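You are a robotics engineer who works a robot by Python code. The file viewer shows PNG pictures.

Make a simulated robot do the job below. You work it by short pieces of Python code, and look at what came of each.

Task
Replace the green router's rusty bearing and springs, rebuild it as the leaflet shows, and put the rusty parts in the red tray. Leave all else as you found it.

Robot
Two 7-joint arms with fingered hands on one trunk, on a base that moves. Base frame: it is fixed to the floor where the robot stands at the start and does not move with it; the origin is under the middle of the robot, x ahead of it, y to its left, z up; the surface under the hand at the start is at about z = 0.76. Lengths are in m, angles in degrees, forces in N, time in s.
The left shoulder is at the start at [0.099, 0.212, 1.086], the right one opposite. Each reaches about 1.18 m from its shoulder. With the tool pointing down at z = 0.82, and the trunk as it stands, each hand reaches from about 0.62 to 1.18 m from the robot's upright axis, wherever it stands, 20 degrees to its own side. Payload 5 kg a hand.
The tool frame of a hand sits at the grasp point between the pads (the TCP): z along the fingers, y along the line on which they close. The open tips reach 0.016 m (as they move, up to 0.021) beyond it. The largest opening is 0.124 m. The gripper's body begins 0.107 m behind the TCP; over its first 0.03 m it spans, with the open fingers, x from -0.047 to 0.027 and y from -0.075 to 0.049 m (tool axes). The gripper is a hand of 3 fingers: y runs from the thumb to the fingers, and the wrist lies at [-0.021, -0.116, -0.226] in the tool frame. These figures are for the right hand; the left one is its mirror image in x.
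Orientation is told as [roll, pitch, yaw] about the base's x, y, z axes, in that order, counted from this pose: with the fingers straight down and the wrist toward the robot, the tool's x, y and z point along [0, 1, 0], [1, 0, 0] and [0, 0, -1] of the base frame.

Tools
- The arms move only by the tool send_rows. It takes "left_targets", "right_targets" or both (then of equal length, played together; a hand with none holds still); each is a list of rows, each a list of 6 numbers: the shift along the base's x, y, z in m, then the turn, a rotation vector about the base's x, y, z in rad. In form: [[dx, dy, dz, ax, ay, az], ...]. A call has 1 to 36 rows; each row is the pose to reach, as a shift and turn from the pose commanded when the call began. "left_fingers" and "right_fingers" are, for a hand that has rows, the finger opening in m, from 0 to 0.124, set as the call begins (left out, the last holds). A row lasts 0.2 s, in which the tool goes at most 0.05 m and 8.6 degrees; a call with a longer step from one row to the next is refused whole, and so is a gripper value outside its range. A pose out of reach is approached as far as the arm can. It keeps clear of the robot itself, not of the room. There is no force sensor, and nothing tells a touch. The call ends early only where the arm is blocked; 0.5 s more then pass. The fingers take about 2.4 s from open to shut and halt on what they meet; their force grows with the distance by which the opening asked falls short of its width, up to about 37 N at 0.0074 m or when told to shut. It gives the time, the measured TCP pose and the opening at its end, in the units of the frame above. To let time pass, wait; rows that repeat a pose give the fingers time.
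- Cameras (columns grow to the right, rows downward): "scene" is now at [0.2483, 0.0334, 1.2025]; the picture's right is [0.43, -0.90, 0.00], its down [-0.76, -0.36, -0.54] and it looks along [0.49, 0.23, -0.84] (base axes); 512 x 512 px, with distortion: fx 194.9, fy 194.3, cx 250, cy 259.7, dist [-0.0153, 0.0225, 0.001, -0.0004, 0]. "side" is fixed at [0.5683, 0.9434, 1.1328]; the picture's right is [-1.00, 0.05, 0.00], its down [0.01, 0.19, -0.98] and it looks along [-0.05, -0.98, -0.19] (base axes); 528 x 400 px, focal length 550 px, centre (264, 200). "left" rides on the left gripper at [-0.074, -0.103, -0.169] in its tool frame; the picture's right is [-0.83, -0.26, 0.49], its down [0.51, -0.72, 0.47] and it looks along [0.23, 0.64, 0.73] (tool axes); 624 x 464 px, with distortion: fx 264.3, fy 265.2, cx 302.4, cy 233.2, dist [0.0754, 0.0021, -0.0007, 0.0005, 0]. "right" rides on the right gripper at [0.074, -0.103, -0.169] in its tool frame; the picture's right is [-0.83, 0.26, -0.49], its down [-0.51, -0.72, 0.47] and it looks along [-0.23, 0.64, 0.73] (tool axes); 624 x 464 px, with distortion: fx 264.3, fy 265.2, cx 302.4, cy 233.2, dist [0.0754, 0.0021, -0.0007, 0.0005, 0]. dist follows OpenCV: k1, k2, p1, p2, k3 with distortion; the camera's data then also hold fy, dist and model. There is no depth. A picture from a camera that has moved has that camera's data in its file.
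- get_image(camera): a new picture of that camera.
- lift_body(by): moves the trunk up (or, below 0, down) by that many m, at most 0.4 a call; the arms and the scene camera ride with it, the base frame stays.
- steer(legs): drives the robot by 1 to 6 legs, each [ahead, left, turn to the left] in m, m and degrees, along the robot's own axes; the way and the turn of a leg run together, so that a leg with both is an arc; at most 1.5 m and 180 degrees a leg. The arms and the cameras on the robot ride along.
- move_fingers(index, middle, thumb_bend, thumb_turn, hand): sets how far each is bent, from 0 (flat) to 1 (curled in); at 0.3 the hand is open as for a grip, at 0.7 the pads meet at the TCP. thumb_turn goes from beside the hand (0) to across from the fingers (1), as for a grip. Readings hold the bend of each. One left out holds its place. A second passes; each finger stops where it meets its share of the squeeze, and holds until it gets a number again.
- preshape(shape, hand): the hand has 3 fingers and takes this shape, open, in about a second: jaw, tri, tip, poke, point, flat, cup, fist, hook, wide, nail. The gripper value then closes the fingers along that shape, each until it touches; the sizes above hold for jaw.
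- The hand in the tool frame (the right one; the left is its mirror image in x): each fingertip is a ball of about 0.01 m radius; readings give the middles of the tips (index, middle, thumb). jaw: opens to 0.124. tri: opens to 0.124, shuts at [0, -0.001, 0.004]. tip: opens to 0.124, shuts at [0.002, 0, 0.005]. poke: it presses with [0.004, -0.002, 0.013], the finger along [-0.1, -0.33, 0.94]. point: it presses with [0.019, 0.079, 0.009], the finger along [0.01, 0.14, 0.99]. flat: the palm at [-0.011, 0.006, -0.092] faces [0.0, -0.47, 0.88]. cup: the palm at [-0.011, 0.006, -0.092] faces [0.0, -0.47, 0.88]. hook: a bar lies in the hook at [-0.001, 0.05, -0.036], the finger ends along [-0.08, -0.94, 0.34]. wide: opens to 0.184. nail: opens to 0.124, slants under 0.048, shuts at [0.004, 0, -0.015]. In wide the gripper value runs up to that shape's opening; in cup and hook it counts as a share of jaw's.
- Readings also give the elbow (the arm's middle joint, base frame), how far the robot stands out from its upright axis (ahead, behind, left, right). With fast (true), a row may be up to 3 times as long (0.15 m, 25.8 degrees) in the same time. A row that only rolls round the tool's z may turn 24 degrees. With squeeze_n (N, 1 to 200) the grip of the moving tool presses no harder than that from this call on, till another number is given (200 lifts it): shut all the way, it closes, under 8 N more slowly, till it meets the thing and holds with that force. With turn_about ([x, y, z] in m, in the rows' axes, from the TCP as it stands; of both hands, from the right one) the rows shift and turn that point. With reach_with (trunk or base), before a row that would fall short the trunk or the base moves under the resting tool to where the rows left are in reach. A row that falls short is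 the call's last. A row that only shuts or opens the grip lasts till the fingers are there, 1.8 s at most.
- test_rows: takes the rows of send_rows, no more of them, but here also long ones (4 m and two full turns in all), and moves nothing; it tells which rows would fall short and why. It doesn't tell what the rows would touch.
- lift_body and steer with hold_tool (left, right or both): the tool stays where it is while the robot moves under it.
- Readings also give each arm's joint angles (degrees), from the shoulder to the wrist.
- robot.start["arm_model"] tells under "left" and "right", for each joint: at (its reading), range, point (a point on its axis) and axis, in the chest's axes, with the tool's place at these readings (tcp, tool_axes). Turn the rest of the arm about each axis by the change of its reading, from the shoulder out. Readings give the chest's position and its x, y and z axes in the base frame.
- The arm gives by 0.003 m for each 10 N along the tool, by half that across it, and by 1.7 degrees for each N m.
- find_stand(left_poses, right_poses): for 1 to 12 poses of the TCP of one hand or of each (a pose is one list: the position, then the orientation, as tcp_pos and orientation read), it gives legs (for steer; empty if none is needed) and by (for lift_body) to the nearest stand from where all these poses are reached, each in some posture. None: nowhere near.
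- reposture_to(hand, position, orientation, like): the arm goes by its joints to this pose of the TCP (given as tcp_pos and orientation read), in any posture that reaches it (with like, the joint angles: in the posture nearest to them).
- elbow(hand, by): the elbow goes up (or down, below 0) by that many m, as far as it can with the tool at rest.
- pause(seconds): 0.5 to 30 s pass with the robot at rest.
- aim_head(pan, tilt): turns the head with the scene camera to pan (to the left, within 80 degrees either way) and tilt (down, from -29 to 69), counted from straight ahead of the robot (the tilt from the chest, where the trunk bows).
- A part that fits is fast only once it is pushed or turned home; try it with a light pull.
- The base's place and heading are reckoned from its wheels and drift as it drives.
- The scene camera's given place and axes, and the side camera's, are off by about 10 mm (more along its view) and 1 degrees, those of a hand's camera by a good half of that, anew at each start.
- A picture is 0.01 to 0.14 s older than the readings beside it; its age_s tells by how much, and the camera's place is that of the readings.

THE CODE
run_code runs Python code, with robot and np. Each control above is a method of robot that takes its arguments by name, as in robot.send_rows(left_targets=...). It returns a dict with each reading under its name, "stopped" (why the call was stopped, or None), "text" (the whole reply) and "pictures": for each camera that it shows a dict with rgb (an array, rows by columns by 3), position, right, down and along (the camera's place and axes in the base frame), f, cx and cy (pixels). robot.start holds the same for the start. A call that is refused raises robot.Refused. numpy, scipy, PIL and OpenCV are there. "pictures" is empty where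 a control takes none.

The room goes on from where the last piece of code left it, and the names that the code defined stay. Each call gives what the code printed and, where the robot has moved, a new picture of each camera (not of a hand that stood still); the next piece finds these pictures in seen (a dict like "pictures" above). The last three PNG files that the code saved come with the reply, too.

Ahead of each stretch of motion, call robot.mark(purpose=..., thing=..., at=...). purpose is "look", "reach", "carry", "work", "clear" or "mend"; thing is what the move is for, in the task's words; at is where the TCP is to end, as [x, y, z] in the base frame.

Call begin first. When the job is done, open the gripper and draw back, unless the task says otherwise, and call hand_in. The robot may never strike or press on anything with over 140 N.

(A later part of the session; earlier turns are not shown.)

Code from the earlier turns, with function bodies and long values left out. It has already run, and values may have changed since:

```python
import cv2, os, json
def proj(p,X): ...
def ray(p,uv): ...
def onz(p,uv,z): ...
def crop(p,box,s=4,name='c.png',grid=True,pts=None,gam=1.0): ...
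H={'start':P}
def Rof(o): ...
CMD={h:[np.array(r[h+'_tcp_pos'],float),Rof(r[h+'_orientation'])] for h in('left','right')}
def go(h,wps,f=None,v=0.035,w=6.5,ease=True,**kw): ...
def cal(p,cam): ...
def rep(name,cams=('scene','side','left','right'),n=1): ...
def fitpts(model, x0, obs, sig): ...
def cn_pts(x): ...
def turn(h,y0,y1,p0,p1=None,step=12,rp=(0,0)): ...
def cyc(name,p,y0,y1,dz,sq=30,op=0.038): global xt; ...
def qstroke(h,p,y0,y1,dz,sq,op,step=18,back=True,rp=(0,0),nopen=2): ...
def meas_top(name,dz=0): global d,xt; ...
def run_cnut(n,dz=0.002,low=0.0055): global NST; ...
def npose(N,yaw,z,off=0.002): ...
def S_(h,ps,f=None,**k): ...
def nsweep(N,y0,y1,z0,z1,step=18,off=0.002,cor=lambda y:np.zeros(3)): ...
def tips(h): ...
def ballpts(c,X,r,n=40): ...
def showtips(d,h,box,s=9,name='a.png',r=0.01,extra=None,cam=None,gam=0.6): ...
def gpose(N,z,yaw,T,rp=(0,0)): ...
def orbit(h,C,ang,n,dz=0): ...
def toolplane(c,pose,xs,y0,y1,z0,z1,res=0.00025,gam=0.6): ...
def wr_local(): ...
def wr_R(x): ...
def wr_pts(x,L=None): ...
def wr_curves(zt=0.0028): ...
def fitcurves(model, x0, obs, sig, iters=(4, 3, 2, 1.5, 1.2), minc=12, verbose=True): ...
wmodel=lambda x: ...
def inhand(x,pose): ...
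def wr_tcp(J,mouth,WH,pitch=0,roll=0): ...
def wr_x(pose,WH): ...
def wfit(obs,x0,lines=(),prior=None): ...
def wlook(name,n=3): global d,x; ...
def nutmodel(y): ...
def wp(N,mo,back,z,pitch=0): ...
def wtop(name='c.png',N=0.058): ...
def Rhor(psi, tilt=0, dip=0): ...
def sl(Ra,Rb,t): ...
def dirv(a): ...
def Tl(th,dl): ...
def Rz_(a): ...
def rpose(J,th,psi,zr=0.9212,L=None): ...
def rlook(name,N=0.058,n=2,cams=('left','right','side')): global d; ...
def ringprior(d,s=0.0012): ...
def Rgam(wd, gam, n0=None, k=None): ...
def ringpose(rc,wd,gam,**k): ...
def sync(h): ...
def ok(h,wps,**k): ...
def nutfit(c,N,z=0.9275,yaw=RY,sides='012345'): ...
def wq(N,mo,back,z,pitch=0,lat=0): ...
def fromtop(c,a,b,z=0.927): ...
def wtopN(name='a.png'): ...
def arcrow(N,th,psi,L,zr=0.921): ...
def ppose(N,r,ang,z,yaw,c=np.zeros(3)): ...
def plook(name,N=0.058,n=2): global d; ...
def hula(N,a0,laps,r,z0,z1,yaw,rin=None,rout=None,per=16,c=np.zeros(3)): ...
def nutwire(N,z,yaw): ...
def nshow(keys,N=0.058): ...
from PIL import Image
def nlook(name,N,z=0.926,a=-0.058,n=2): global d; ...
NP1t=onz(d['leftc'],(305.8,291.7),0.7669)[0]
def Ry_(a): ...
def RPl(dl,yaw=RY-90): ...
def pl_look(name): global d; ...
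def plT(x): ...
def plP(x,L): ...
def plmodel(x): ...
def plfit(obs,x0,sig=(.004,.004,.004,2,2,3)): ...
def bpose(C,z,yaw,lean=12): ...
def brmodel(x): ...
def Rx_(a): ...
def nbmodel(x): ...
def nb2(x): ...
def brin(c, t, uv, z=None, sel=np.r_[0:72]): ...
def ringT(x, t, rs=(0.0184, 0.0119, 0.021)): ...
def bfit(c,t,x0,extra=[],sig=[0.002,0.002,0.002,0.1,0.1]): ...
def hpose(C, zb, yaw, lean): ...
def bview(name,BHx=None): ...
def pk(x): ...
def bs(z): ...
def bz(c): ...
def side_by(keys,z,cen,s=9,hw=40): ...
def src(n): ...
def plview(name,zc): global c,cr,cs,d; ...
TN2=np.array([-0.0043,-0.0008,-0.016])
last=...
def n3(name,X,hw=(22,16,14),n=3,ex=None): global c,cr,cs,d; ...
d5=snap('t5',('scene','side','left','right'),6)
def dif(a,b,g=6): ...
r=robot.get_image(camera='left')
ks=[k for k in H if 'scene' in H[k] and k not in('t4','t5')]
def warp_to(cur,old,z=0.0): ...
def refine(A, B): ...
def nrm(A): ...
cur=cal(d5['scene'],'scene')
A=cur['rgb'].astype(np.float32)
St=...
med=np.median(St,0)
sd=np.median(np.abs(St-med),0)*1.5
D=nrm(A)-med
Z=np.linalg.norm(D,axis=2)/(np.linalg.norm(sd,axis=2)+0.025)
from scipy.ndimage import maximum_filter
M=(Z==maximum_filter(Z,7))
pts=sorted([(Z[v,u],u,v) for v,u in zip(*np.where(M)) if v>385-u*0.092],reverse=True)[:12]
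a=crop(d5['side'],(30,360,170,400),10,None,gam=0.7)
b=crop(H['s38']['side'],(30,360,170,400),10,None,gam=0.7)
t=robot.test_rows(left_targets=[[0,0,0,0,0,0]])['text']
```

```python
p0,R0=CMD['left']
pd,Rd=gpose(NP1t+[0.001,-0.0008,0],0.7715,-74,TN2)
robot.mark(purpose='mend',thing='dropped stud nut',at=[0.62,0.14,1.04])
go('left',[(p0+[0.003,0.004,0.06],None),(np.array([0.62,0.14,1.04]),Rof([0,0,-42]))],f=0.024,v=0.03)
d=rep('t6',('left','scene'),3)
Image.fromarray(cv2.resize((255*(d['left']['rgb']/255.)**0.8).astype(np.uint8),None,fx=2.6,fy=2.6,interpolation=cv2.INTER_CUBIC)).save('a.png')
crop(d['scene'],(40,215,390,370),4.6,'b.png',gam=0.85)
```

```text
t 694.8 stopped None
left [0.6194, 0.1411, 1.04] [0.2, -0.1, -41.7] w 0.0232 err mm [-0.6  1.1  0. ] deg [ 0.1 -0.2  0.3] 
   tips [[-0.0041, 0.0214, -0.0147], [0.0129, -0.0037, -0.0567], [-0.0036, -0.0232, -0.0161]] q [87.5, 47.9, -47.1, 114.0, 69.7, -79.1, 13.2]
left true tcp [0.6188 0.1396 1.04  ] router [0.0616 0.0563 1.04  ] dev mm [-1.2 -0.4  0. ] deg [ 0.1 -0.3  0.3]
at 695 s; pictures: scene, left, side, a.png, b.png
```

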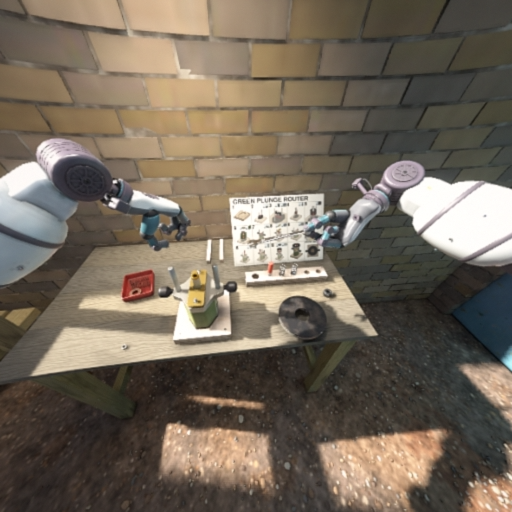

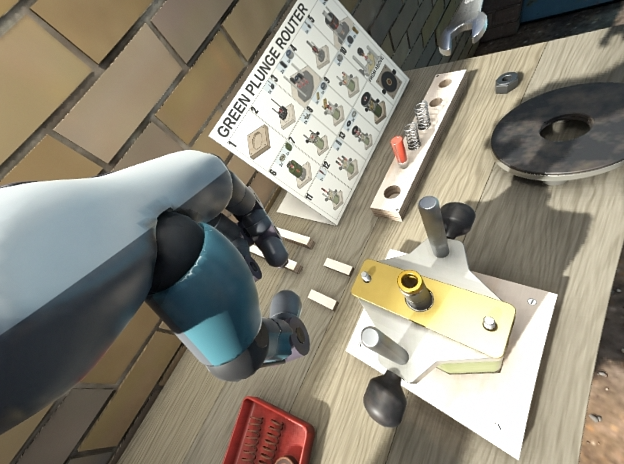

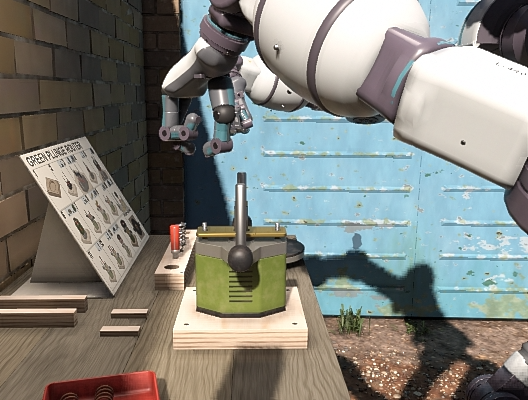

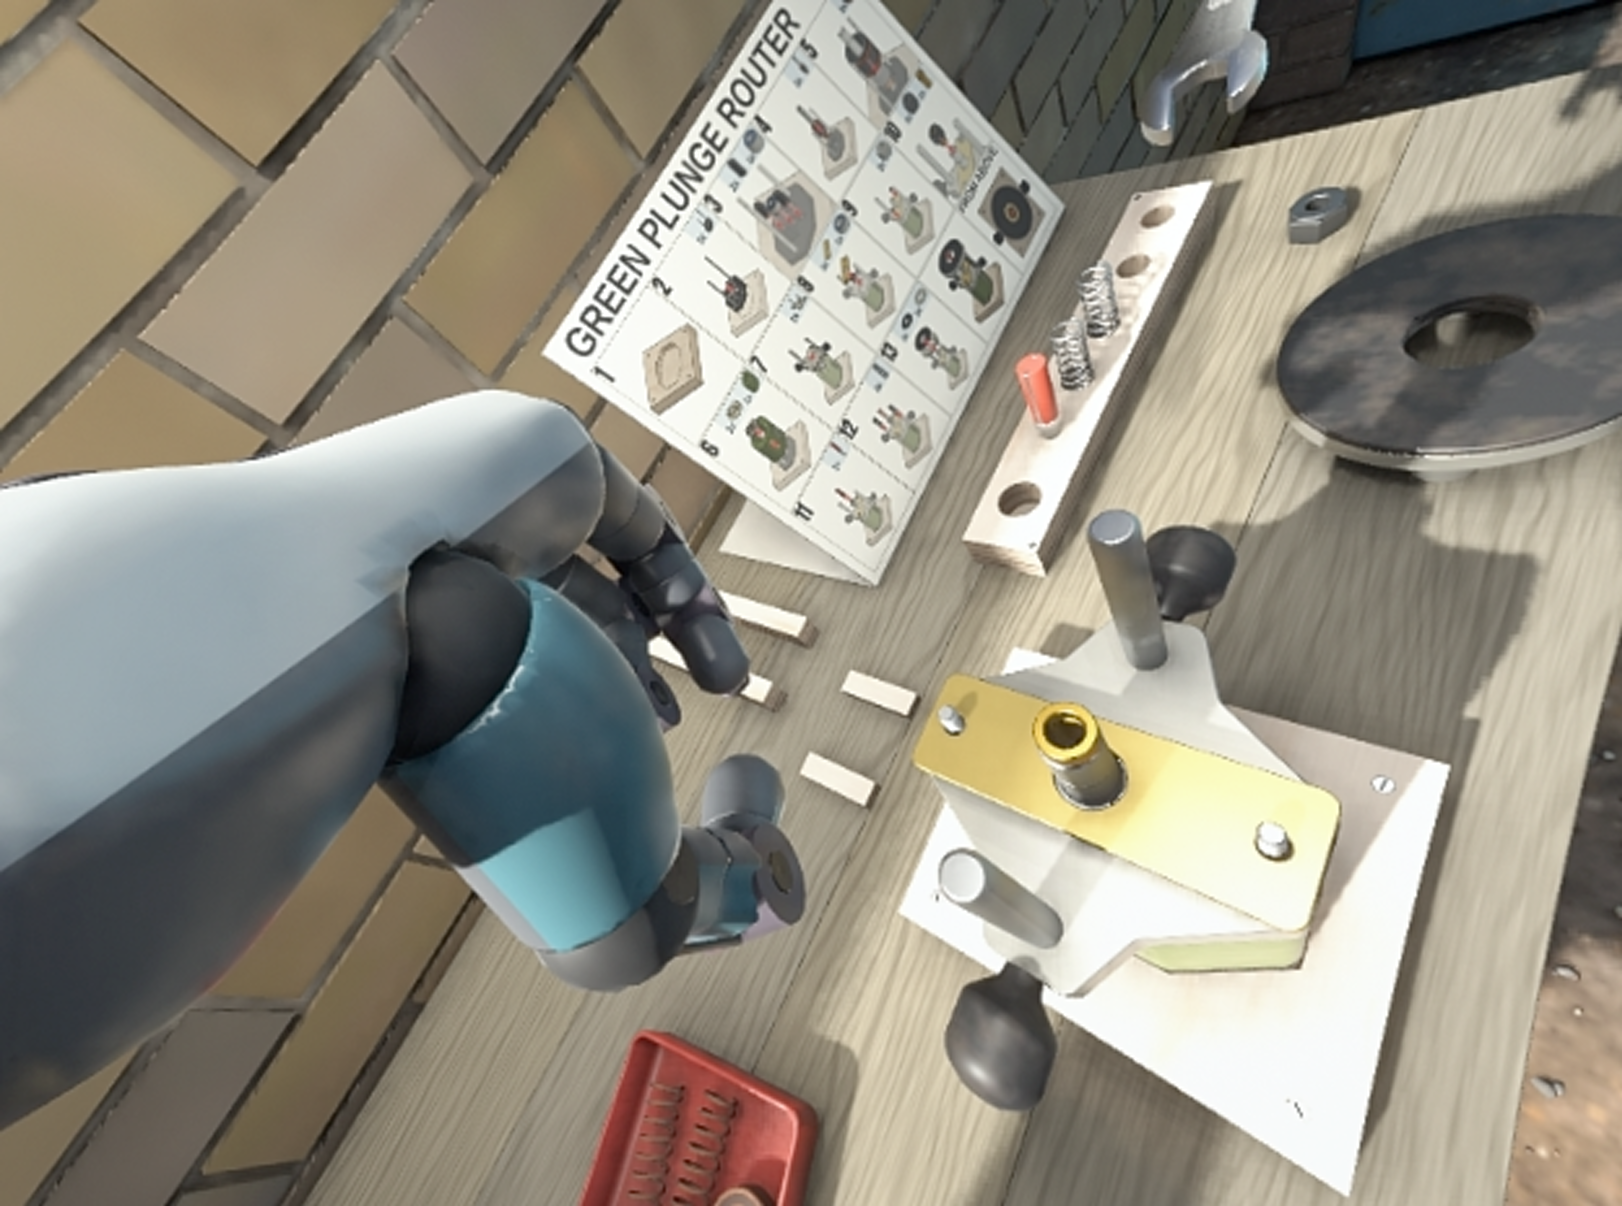

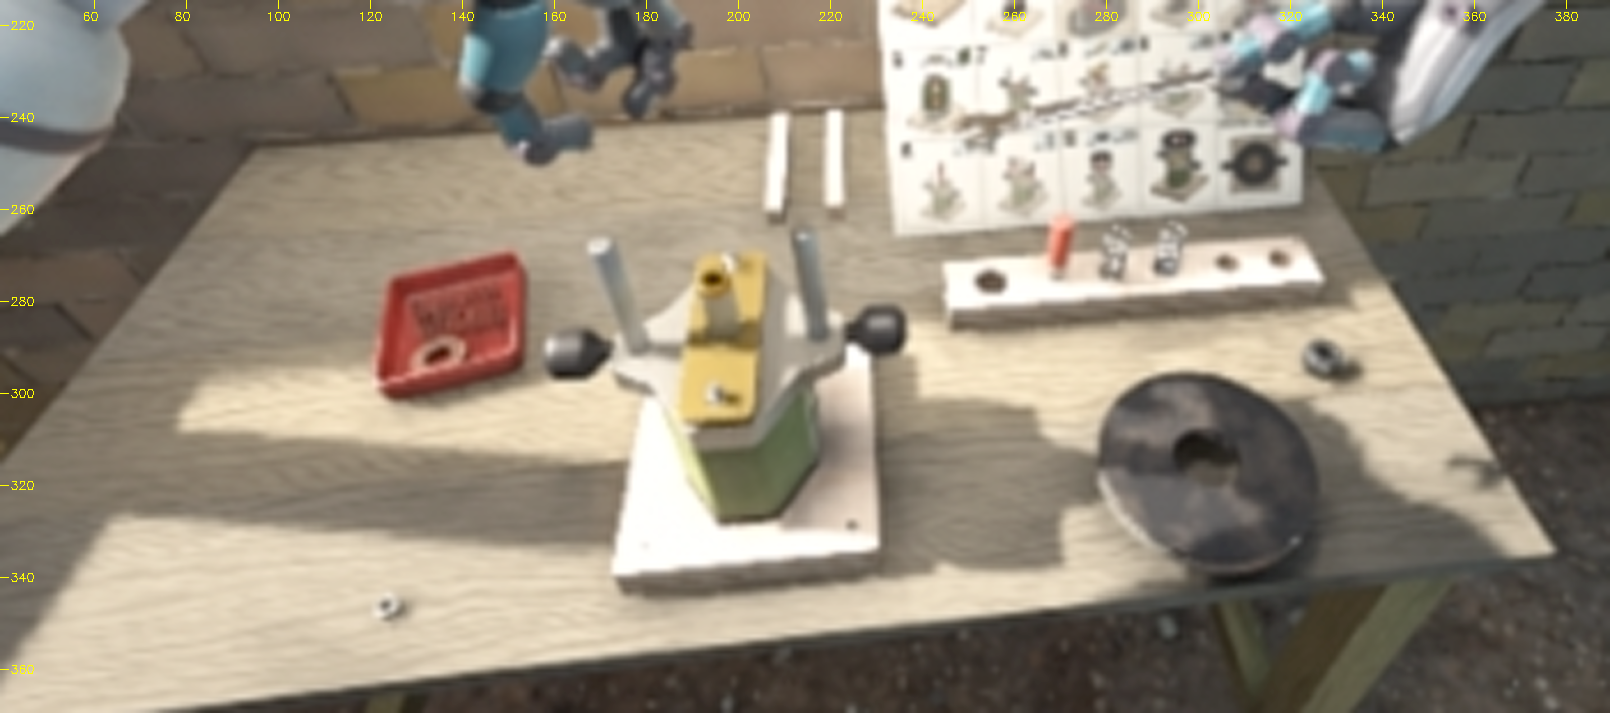

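```python
d6=H['t6'];print(d6['scene']['position'],H['s21']['scene']['position'])
ref=cal(H['s21']['scene'],'scene');A=ref['rgb'].astype(np.float32)
def al_(k): return nrm(refine(A,warp_to(ref,cal(H[k]['scene'],'scene'))[0]))
old=np.array([nrm(A)]+[al_(k) for k in('p6','r0','r1','r2','r3','r6','r7','r21','r22','s10')]).mean(3)
new=np.array([al_(k) for k in('t5','t6')]).mean(3)
lo=old.min(0);hi=old.max(0)
S=np.where(new.min(0)>hi,new.min(0)-hi,np.where(new.max(0)<lo,new.max(0)-lo,0))
Image.fromarray(cv2.resize(np.clip(128+S*1500,0,255).astype(np.uint8)[290:],None,fx=3.2,fy=3.2,interpolation=cv2.INTER_CUBIC)).save('a.png')
Z=np.abs(cv2.GaussianBlur(S,(0,0),0.7));M=(Z==maximum_filter(Z,7));M[:,395:]=0
pts=sorted([(Z[v,u],u,v) for v,u in zip(*np.where(M)) if v>385-u*0.12],reverse=True)[:10]
T=[]
for z_,u,v in pts:
    print(round(float(z_),3),u,v,S[v,u].round(2),onz(ref,np.array([[u,v]],float),0)[0].round(3))
    T.append(np.vstack([np.pad(crop(H[k]['scene'],(u-8,v-8,u+8,v+8),10,None,gam=0.6,grid=False),((0,160),(0,160),(0,0)))[:160,:160] for k in('s10','s21','t5','t6')]))
Image.fromarray(np.hstack(T)).save('b.png')
```

```text
[ 0.1436 -0.0138  1.3837] [ 0.1445 -0.0138  1.3813]
0.09 234 406 -0.13 [0.427 0.027 0.   ]
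0.084 337 348 0.13 [ 0.66  -0.719  0.   ]
0.077 350 349 -0.13 [ 0.641 -0.807  0.   ]
0.07 333 354 0.11 [ 0.624 -0.672  0.   ]
0.067 296 386 -0.13 [ 0.474 -0.359  0.   ]
0.063 345 354 -0.1 [ 0.613 -0.754  0.   ]
0.049 355 348 0.08 [ 0.643 -0.845  0.   ]
0.047 251 495 0.09 [ 0.105 -0.026  0.   ]
0.046 332 496 0.06 [ 0.058 -0.383  0.   ]
0.044 225 415 0.09 [0.393 0.08  0.   ]
at 695 s; pictures: a.png, b.png
```

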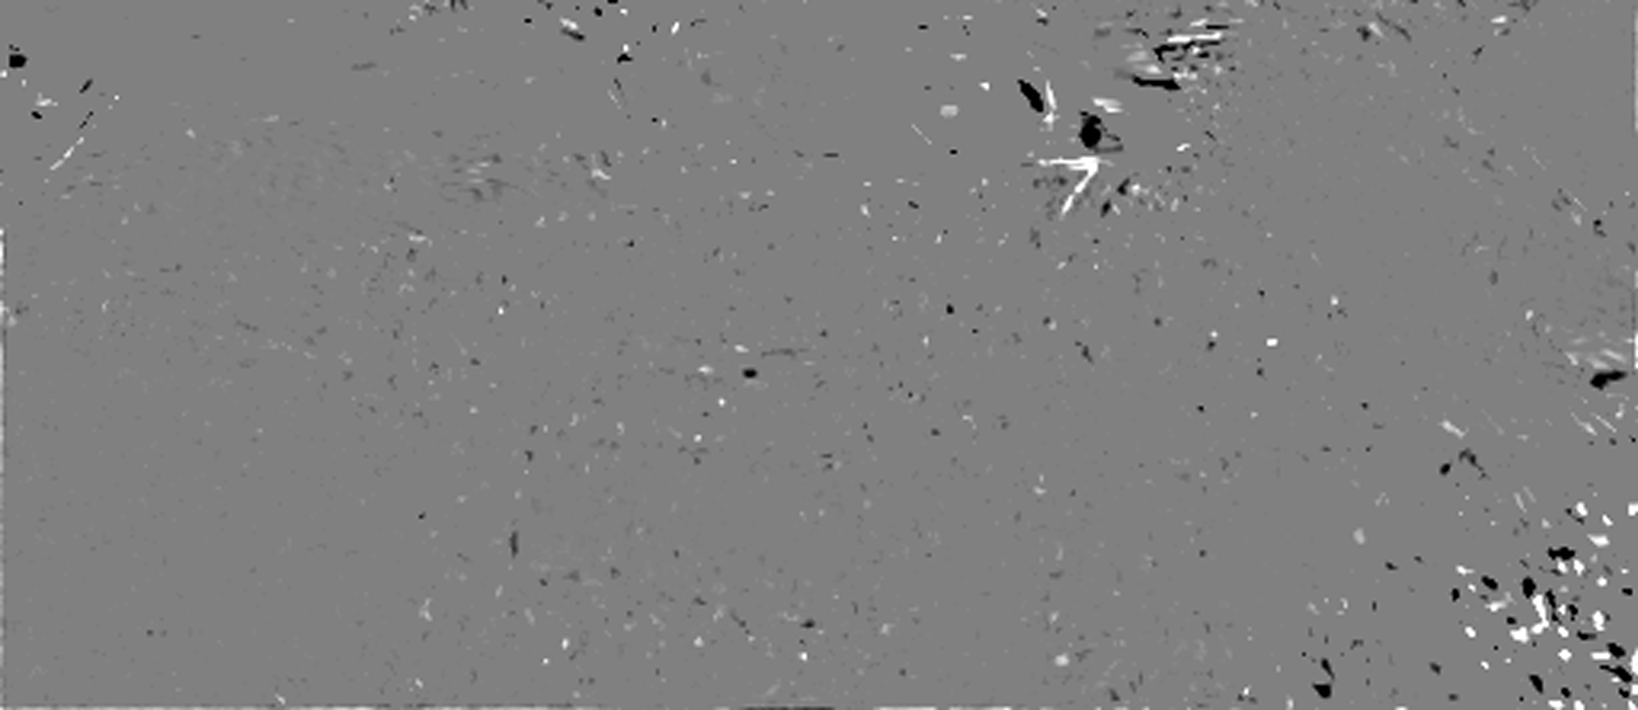

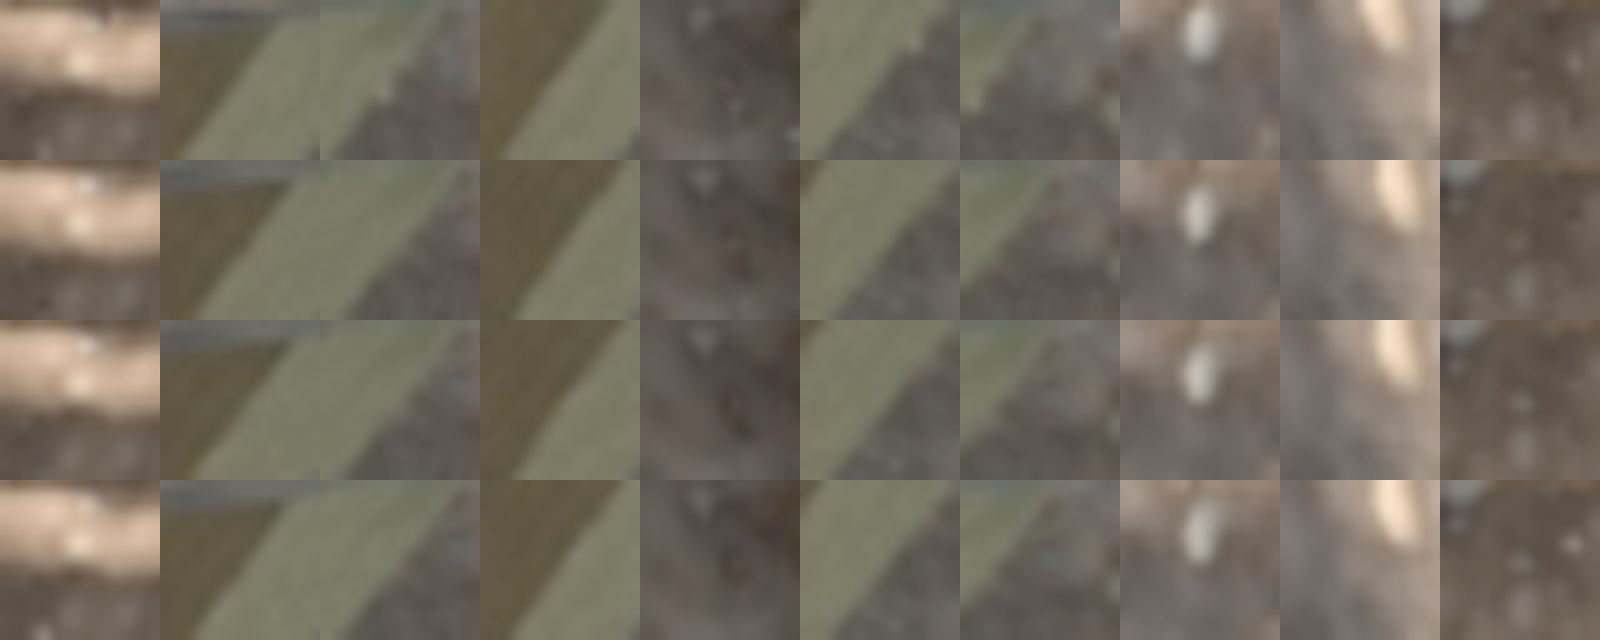

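```python
pt,Rt=H['t3']['cmd']['left']
robot.mark(purpose='mend',thing='dropped stud nut',at=[float(v) for v in pt])
wps=[(np.array([0.585,0.21,1.04]),Rof([0,0,-54])),(np.array([0.50,0.275,1.0]),Rof([0,0,-66])),(pt+[-0.001,0.003,0.10],Rt),(pt,Rt)]
if ok('left',wps): go('left',wps,v=0.04)
d=rep('t7',('left','scene'),4)
cur=d['leftc'];A=cur['rgb'].astype(np.float32)
old=np.array([nrm(refine(A,warp_to(cur,H[k]['leftc'])[0])) for k in('t3','t0','t1','t2','q20','q21')]).mean(3)
new=nrm(A).mean(2);lo=old.min(0);hi=old.max(0)
S=np.where(new>hi,new-hi,np.where(new<lo,new-lo,0))
Image.fromarray(np.hstack([cv2.resize(np.clip(128+S*700,0,255).astype(np.uint8)[:,350:,None].repeat(3,2),None,fx=3,fy=3,interpolation=cv2.INTER_CUBIC),cv2.resize((255*(A[:,350:]/255)**0.7).astype(np.uint8),None,fx=3,fy=3,interpolation=cv2.INTER_CUBIC)])).save('a.png')
```

```text
t 697.9 stopped None
left [0.4803, 0.2689, 0.7821] [0.1, -0.1, -67.8] w 0.0232 err mm [2.3 1.1 1.4] deg [-0.1 -0.1  0.2] 
   tips [[-0.0041, 0.0214, -0.0147], [0.0129, -0.0037, -0.0567], [-0.0036, -0.0232, -0.0161]] q [55.9, 68.5, -46.7, 116.1, 85.9, -51.9, -34.9]
left true tcp [0.4801 0.2663 0.7817] router [-0.0805  0.1792  0.7817] dev mm [ 2.  -1.5  1. ] deg [-0.1 -0.1  0.4]
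at 698 s; pictures: scene, left, side, a.png
```

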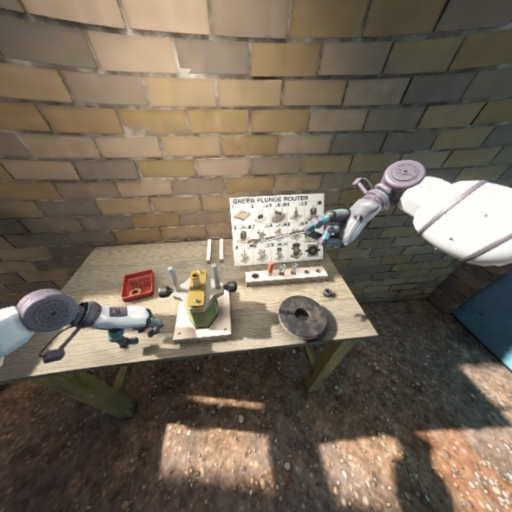

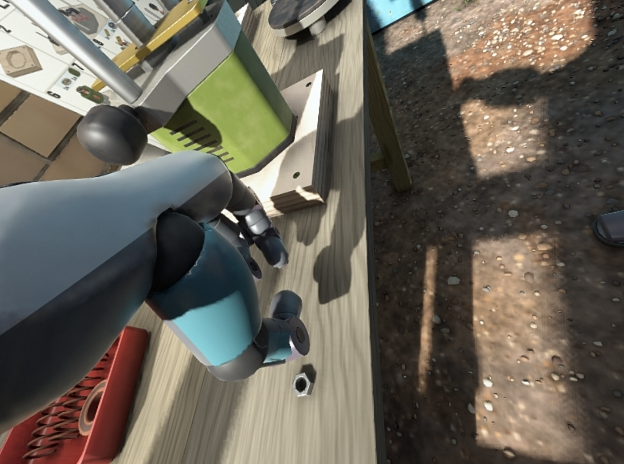

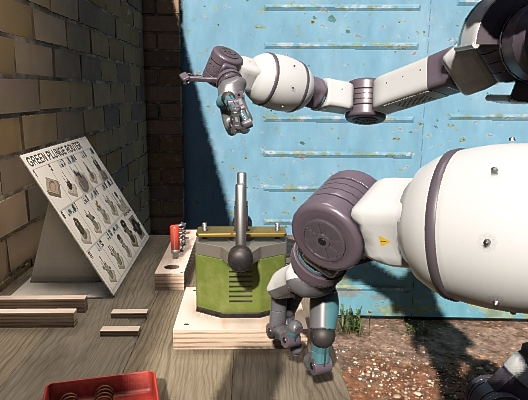

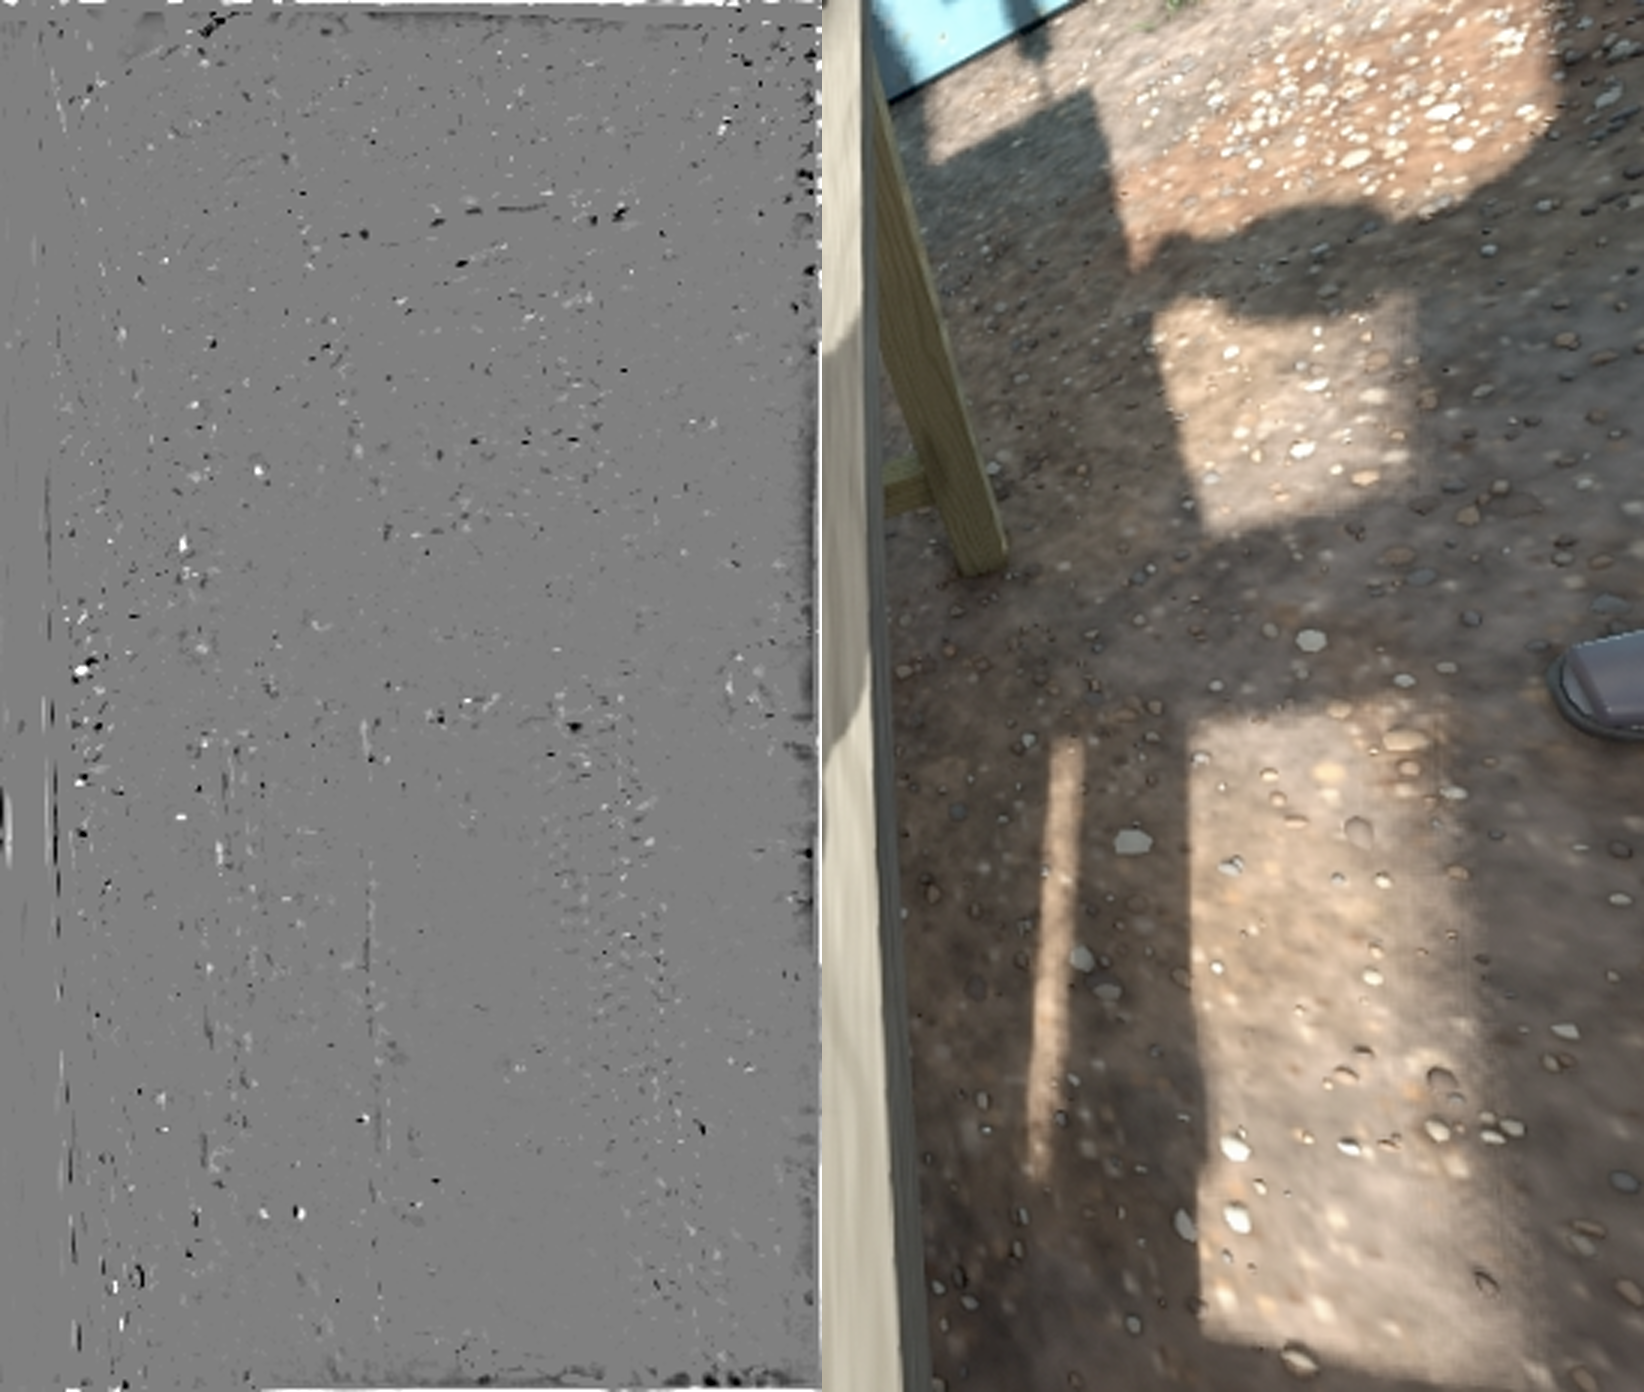

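```python
B=refine(A,H['t3']['left']['rgb'].astype(np.float32))
D=nrm(A)-nrm(B)
Image.fromarray(cv2.resize(np.clip(128+D*500,0,255).astype(np.uint8),None,fx=2.6,fy=2.6,interpolation=cv2.INTER_CUBIC)).save('a.png')
Image.fromarray(np.vstack([crop(H[k]['left'],(230,0,380,60),10,None,gam=0.5) for k in('t3','t7')])).save('b.png')
```

```text
at 698 s; pictures: a.png, b.png
```

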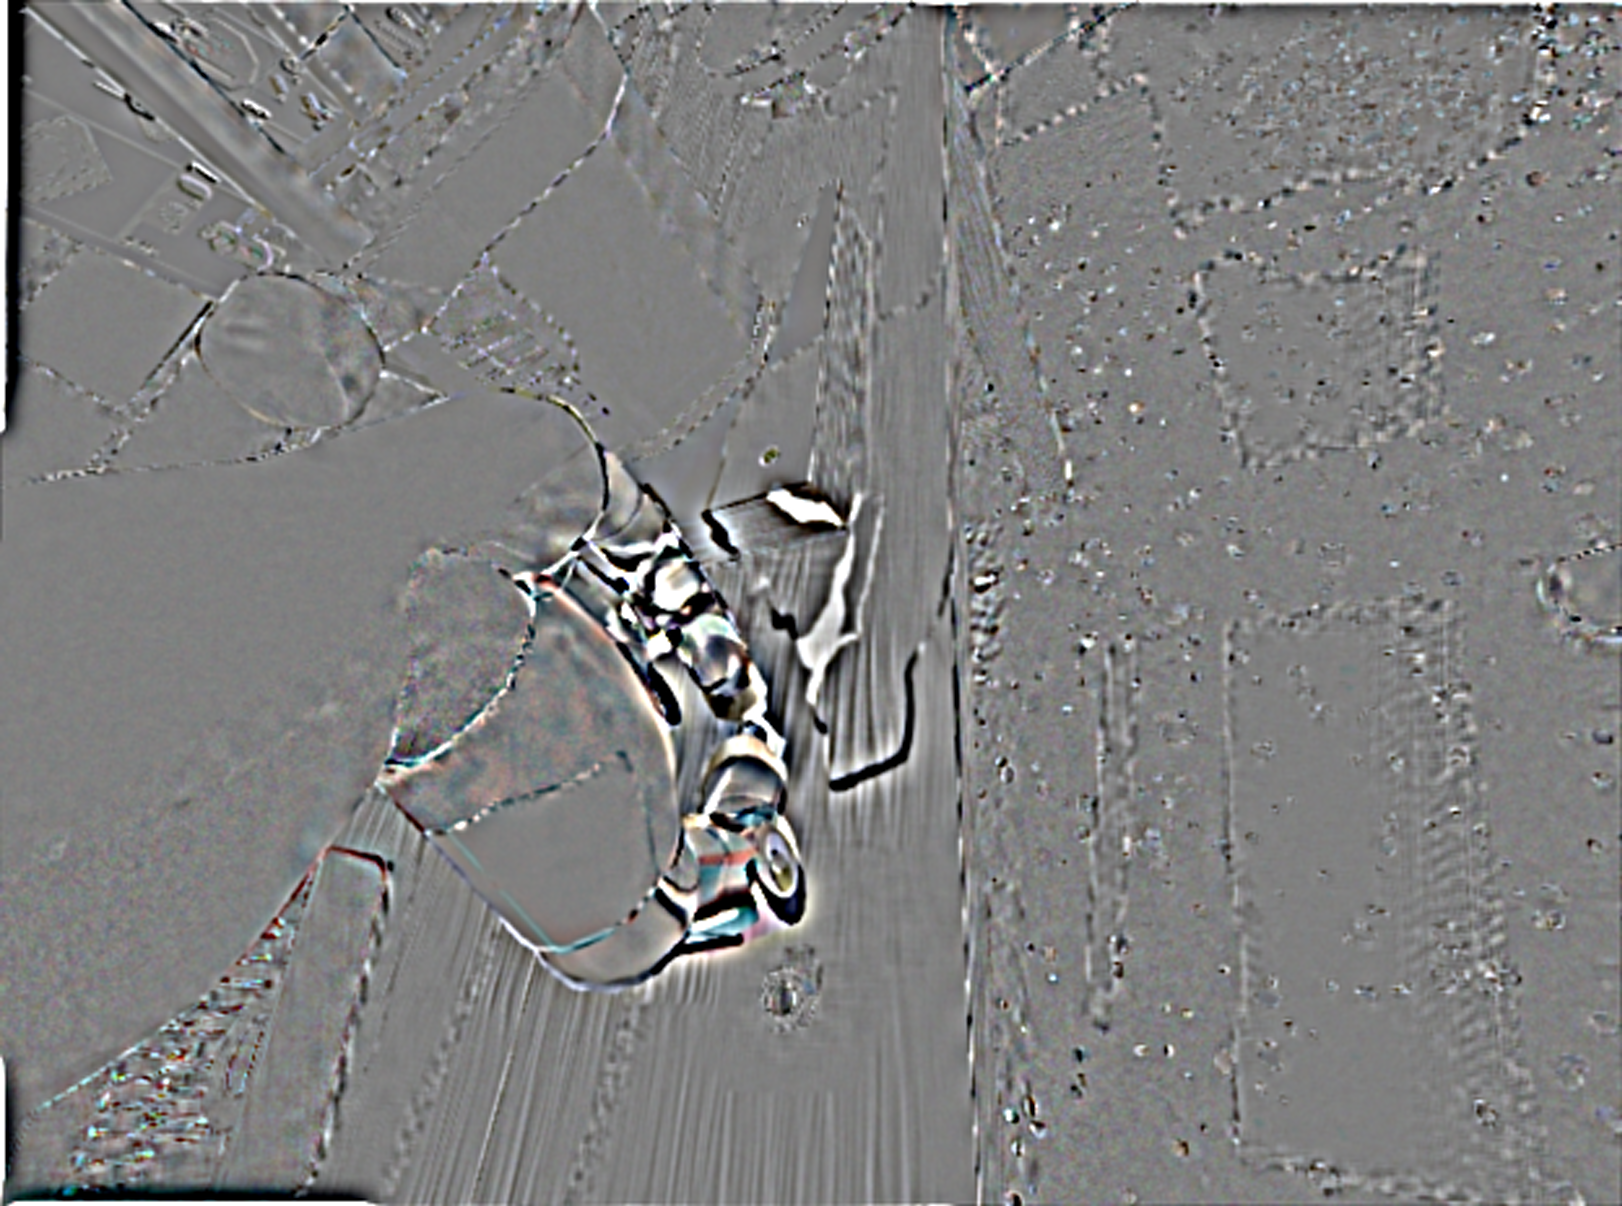

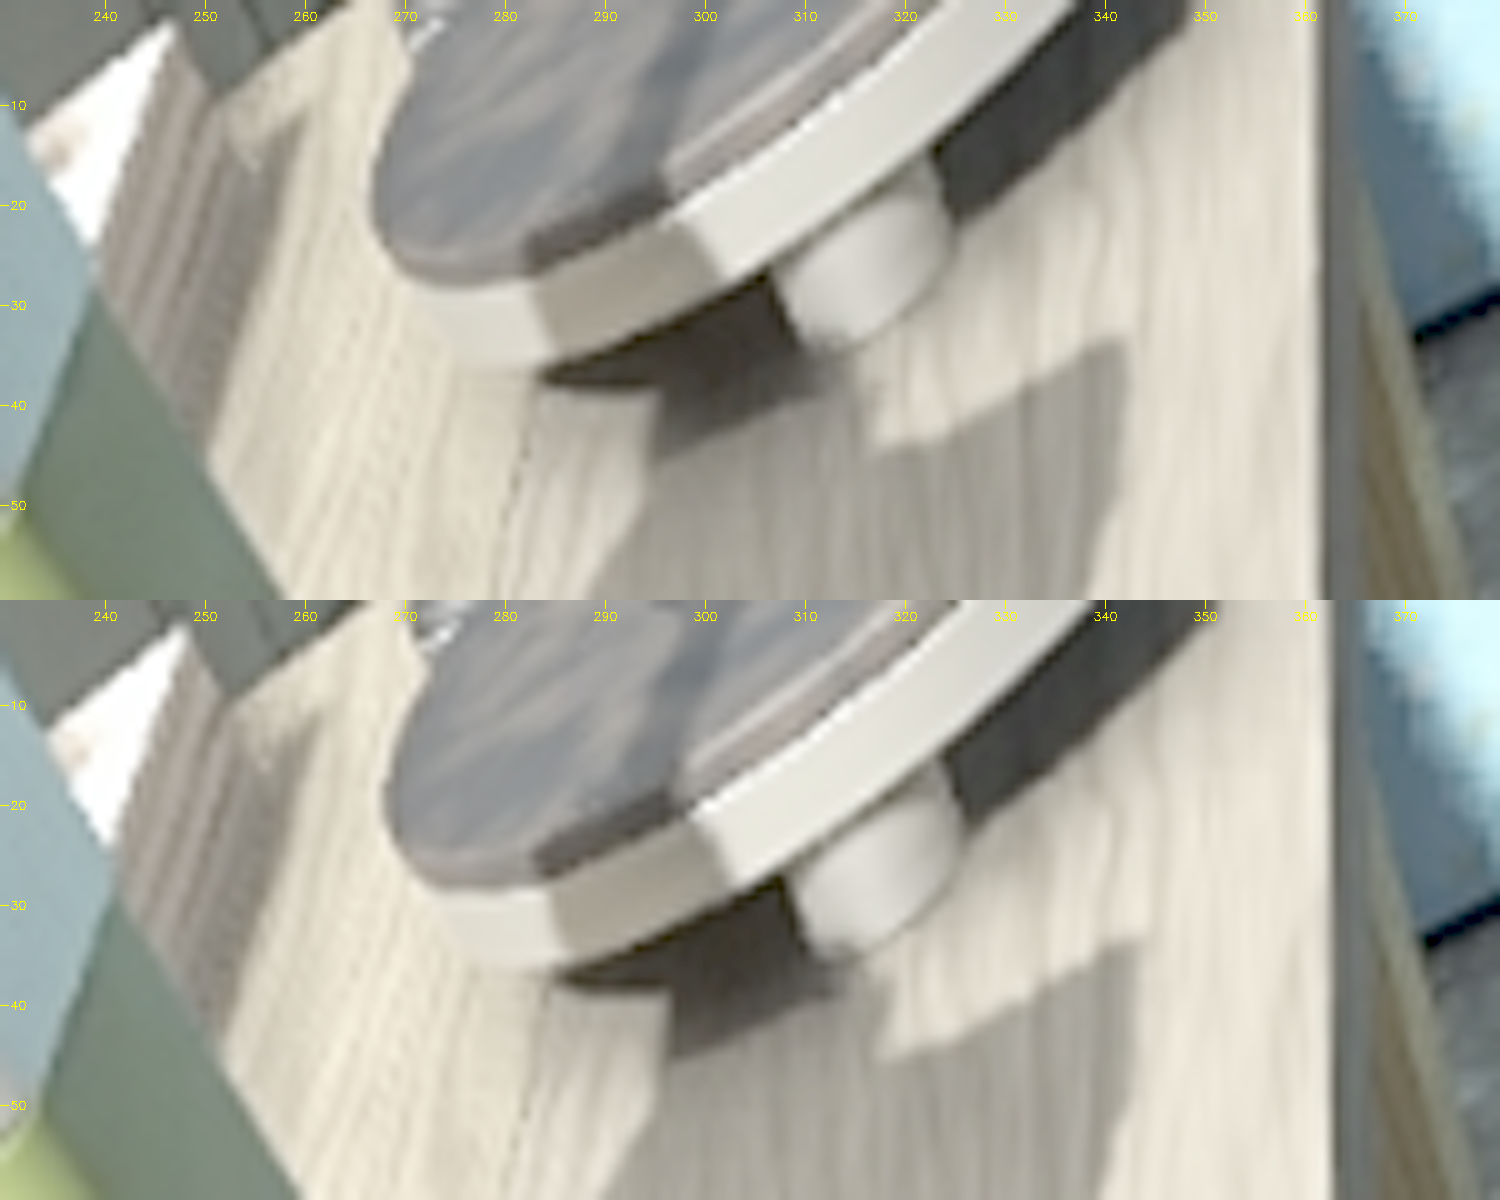

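```python
T=[]
for k in('t3','t0','t7'):
    cc=H[k]['leftc'];X=onz(cur,np.array([[378.,223]]),0)[0];u=proj(cc,X)[0]
    T.append(crop(cc,(u[0]-16,u[1]-24,u[0]+16,u[1]+24),16,None,gam=0.5)[:760,:510])
print(X)
Image.fromarray(np.hstack(T)).save('a.png')
# floor coverage map
cov=np.zeros((300,300,3),np.uint8)
print(last['text'][-900:])
```

```text
[ 0.5839 -0.2852 -0.    ]
41, 0.0214, -0.0147], [0.0129, -0.0037, -0.0567], [-0.0036, -0.0232, -0.0161]]
left_joint angles: [55.9, 68.5, -46.7, 116.1, 85.9, -51.9, -34.9]
left_elbow: [0.1039, 0.6494, 1.0675]
right_tcp_pos: [0.5576, -0.2339, 1.0944]
right_orientation: [-104.0, 72.4, 171.5]
right_gripper_width: 0.0
right_shape: tip
right_bend: [0.71, 1.0, 0.71, 1.0]
right_fingertips: [[0.005, 0.003, 0.0044], [-0.0124, -0.0021, -0.0716], [0.0003, -0.0059, 0.0025]]
right_joint angles: [80.9, 63.5, -45.8, 98.1, -46.6, 87.9, -54.5]
right_elbow: [0.1881, -0.6326, 1.1095]
left joints allow a turn about the tool's z of: [170.0, -120.0]
trunk travel left (down, up): [-0.428, 0.136]
robot x, y, heading: [-0.0895, -0.0033, 0.1]
stands out: [0.787, 0.261, 0.739, 0.719]
chest position: [-0.0321, -0.0007, 1.2428]
chest axes: [[0.8852, -0.0023, -0.4652], [0.0026, 1.0, 0.0], [0.4652, -0.0012, 0.8852]]
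head pan, tilt: [-8.0, 42.1]
at 698 s; pictures: a.png
```

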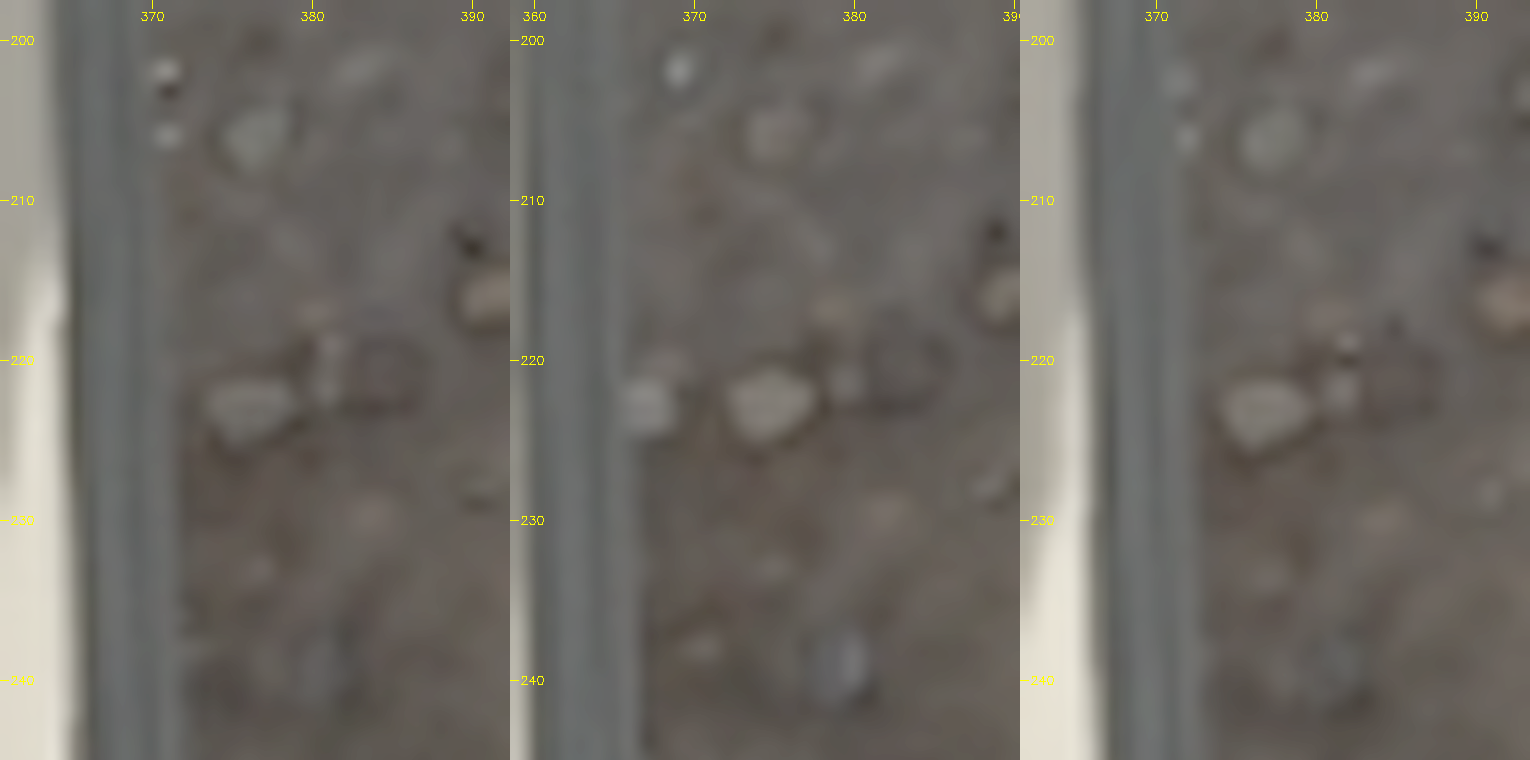

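```python
for k,nm in(('left','a.png'),('side','b.png'),('right','c.png')):
    D=nrm(H['t4'][k]['rgb'])-nrm(H['t5'][k]['rgb'])
    Image.fromarray(cv2.resize(np.clip(128+D*1500,0,255).astype(np.uint8),None,fx=2.6,fy=2.6,interpolation=cv2.INTER_CUBIC)).save(nm)
```

```text
at 698 s; pictures: a.png, b.png, c.png
```

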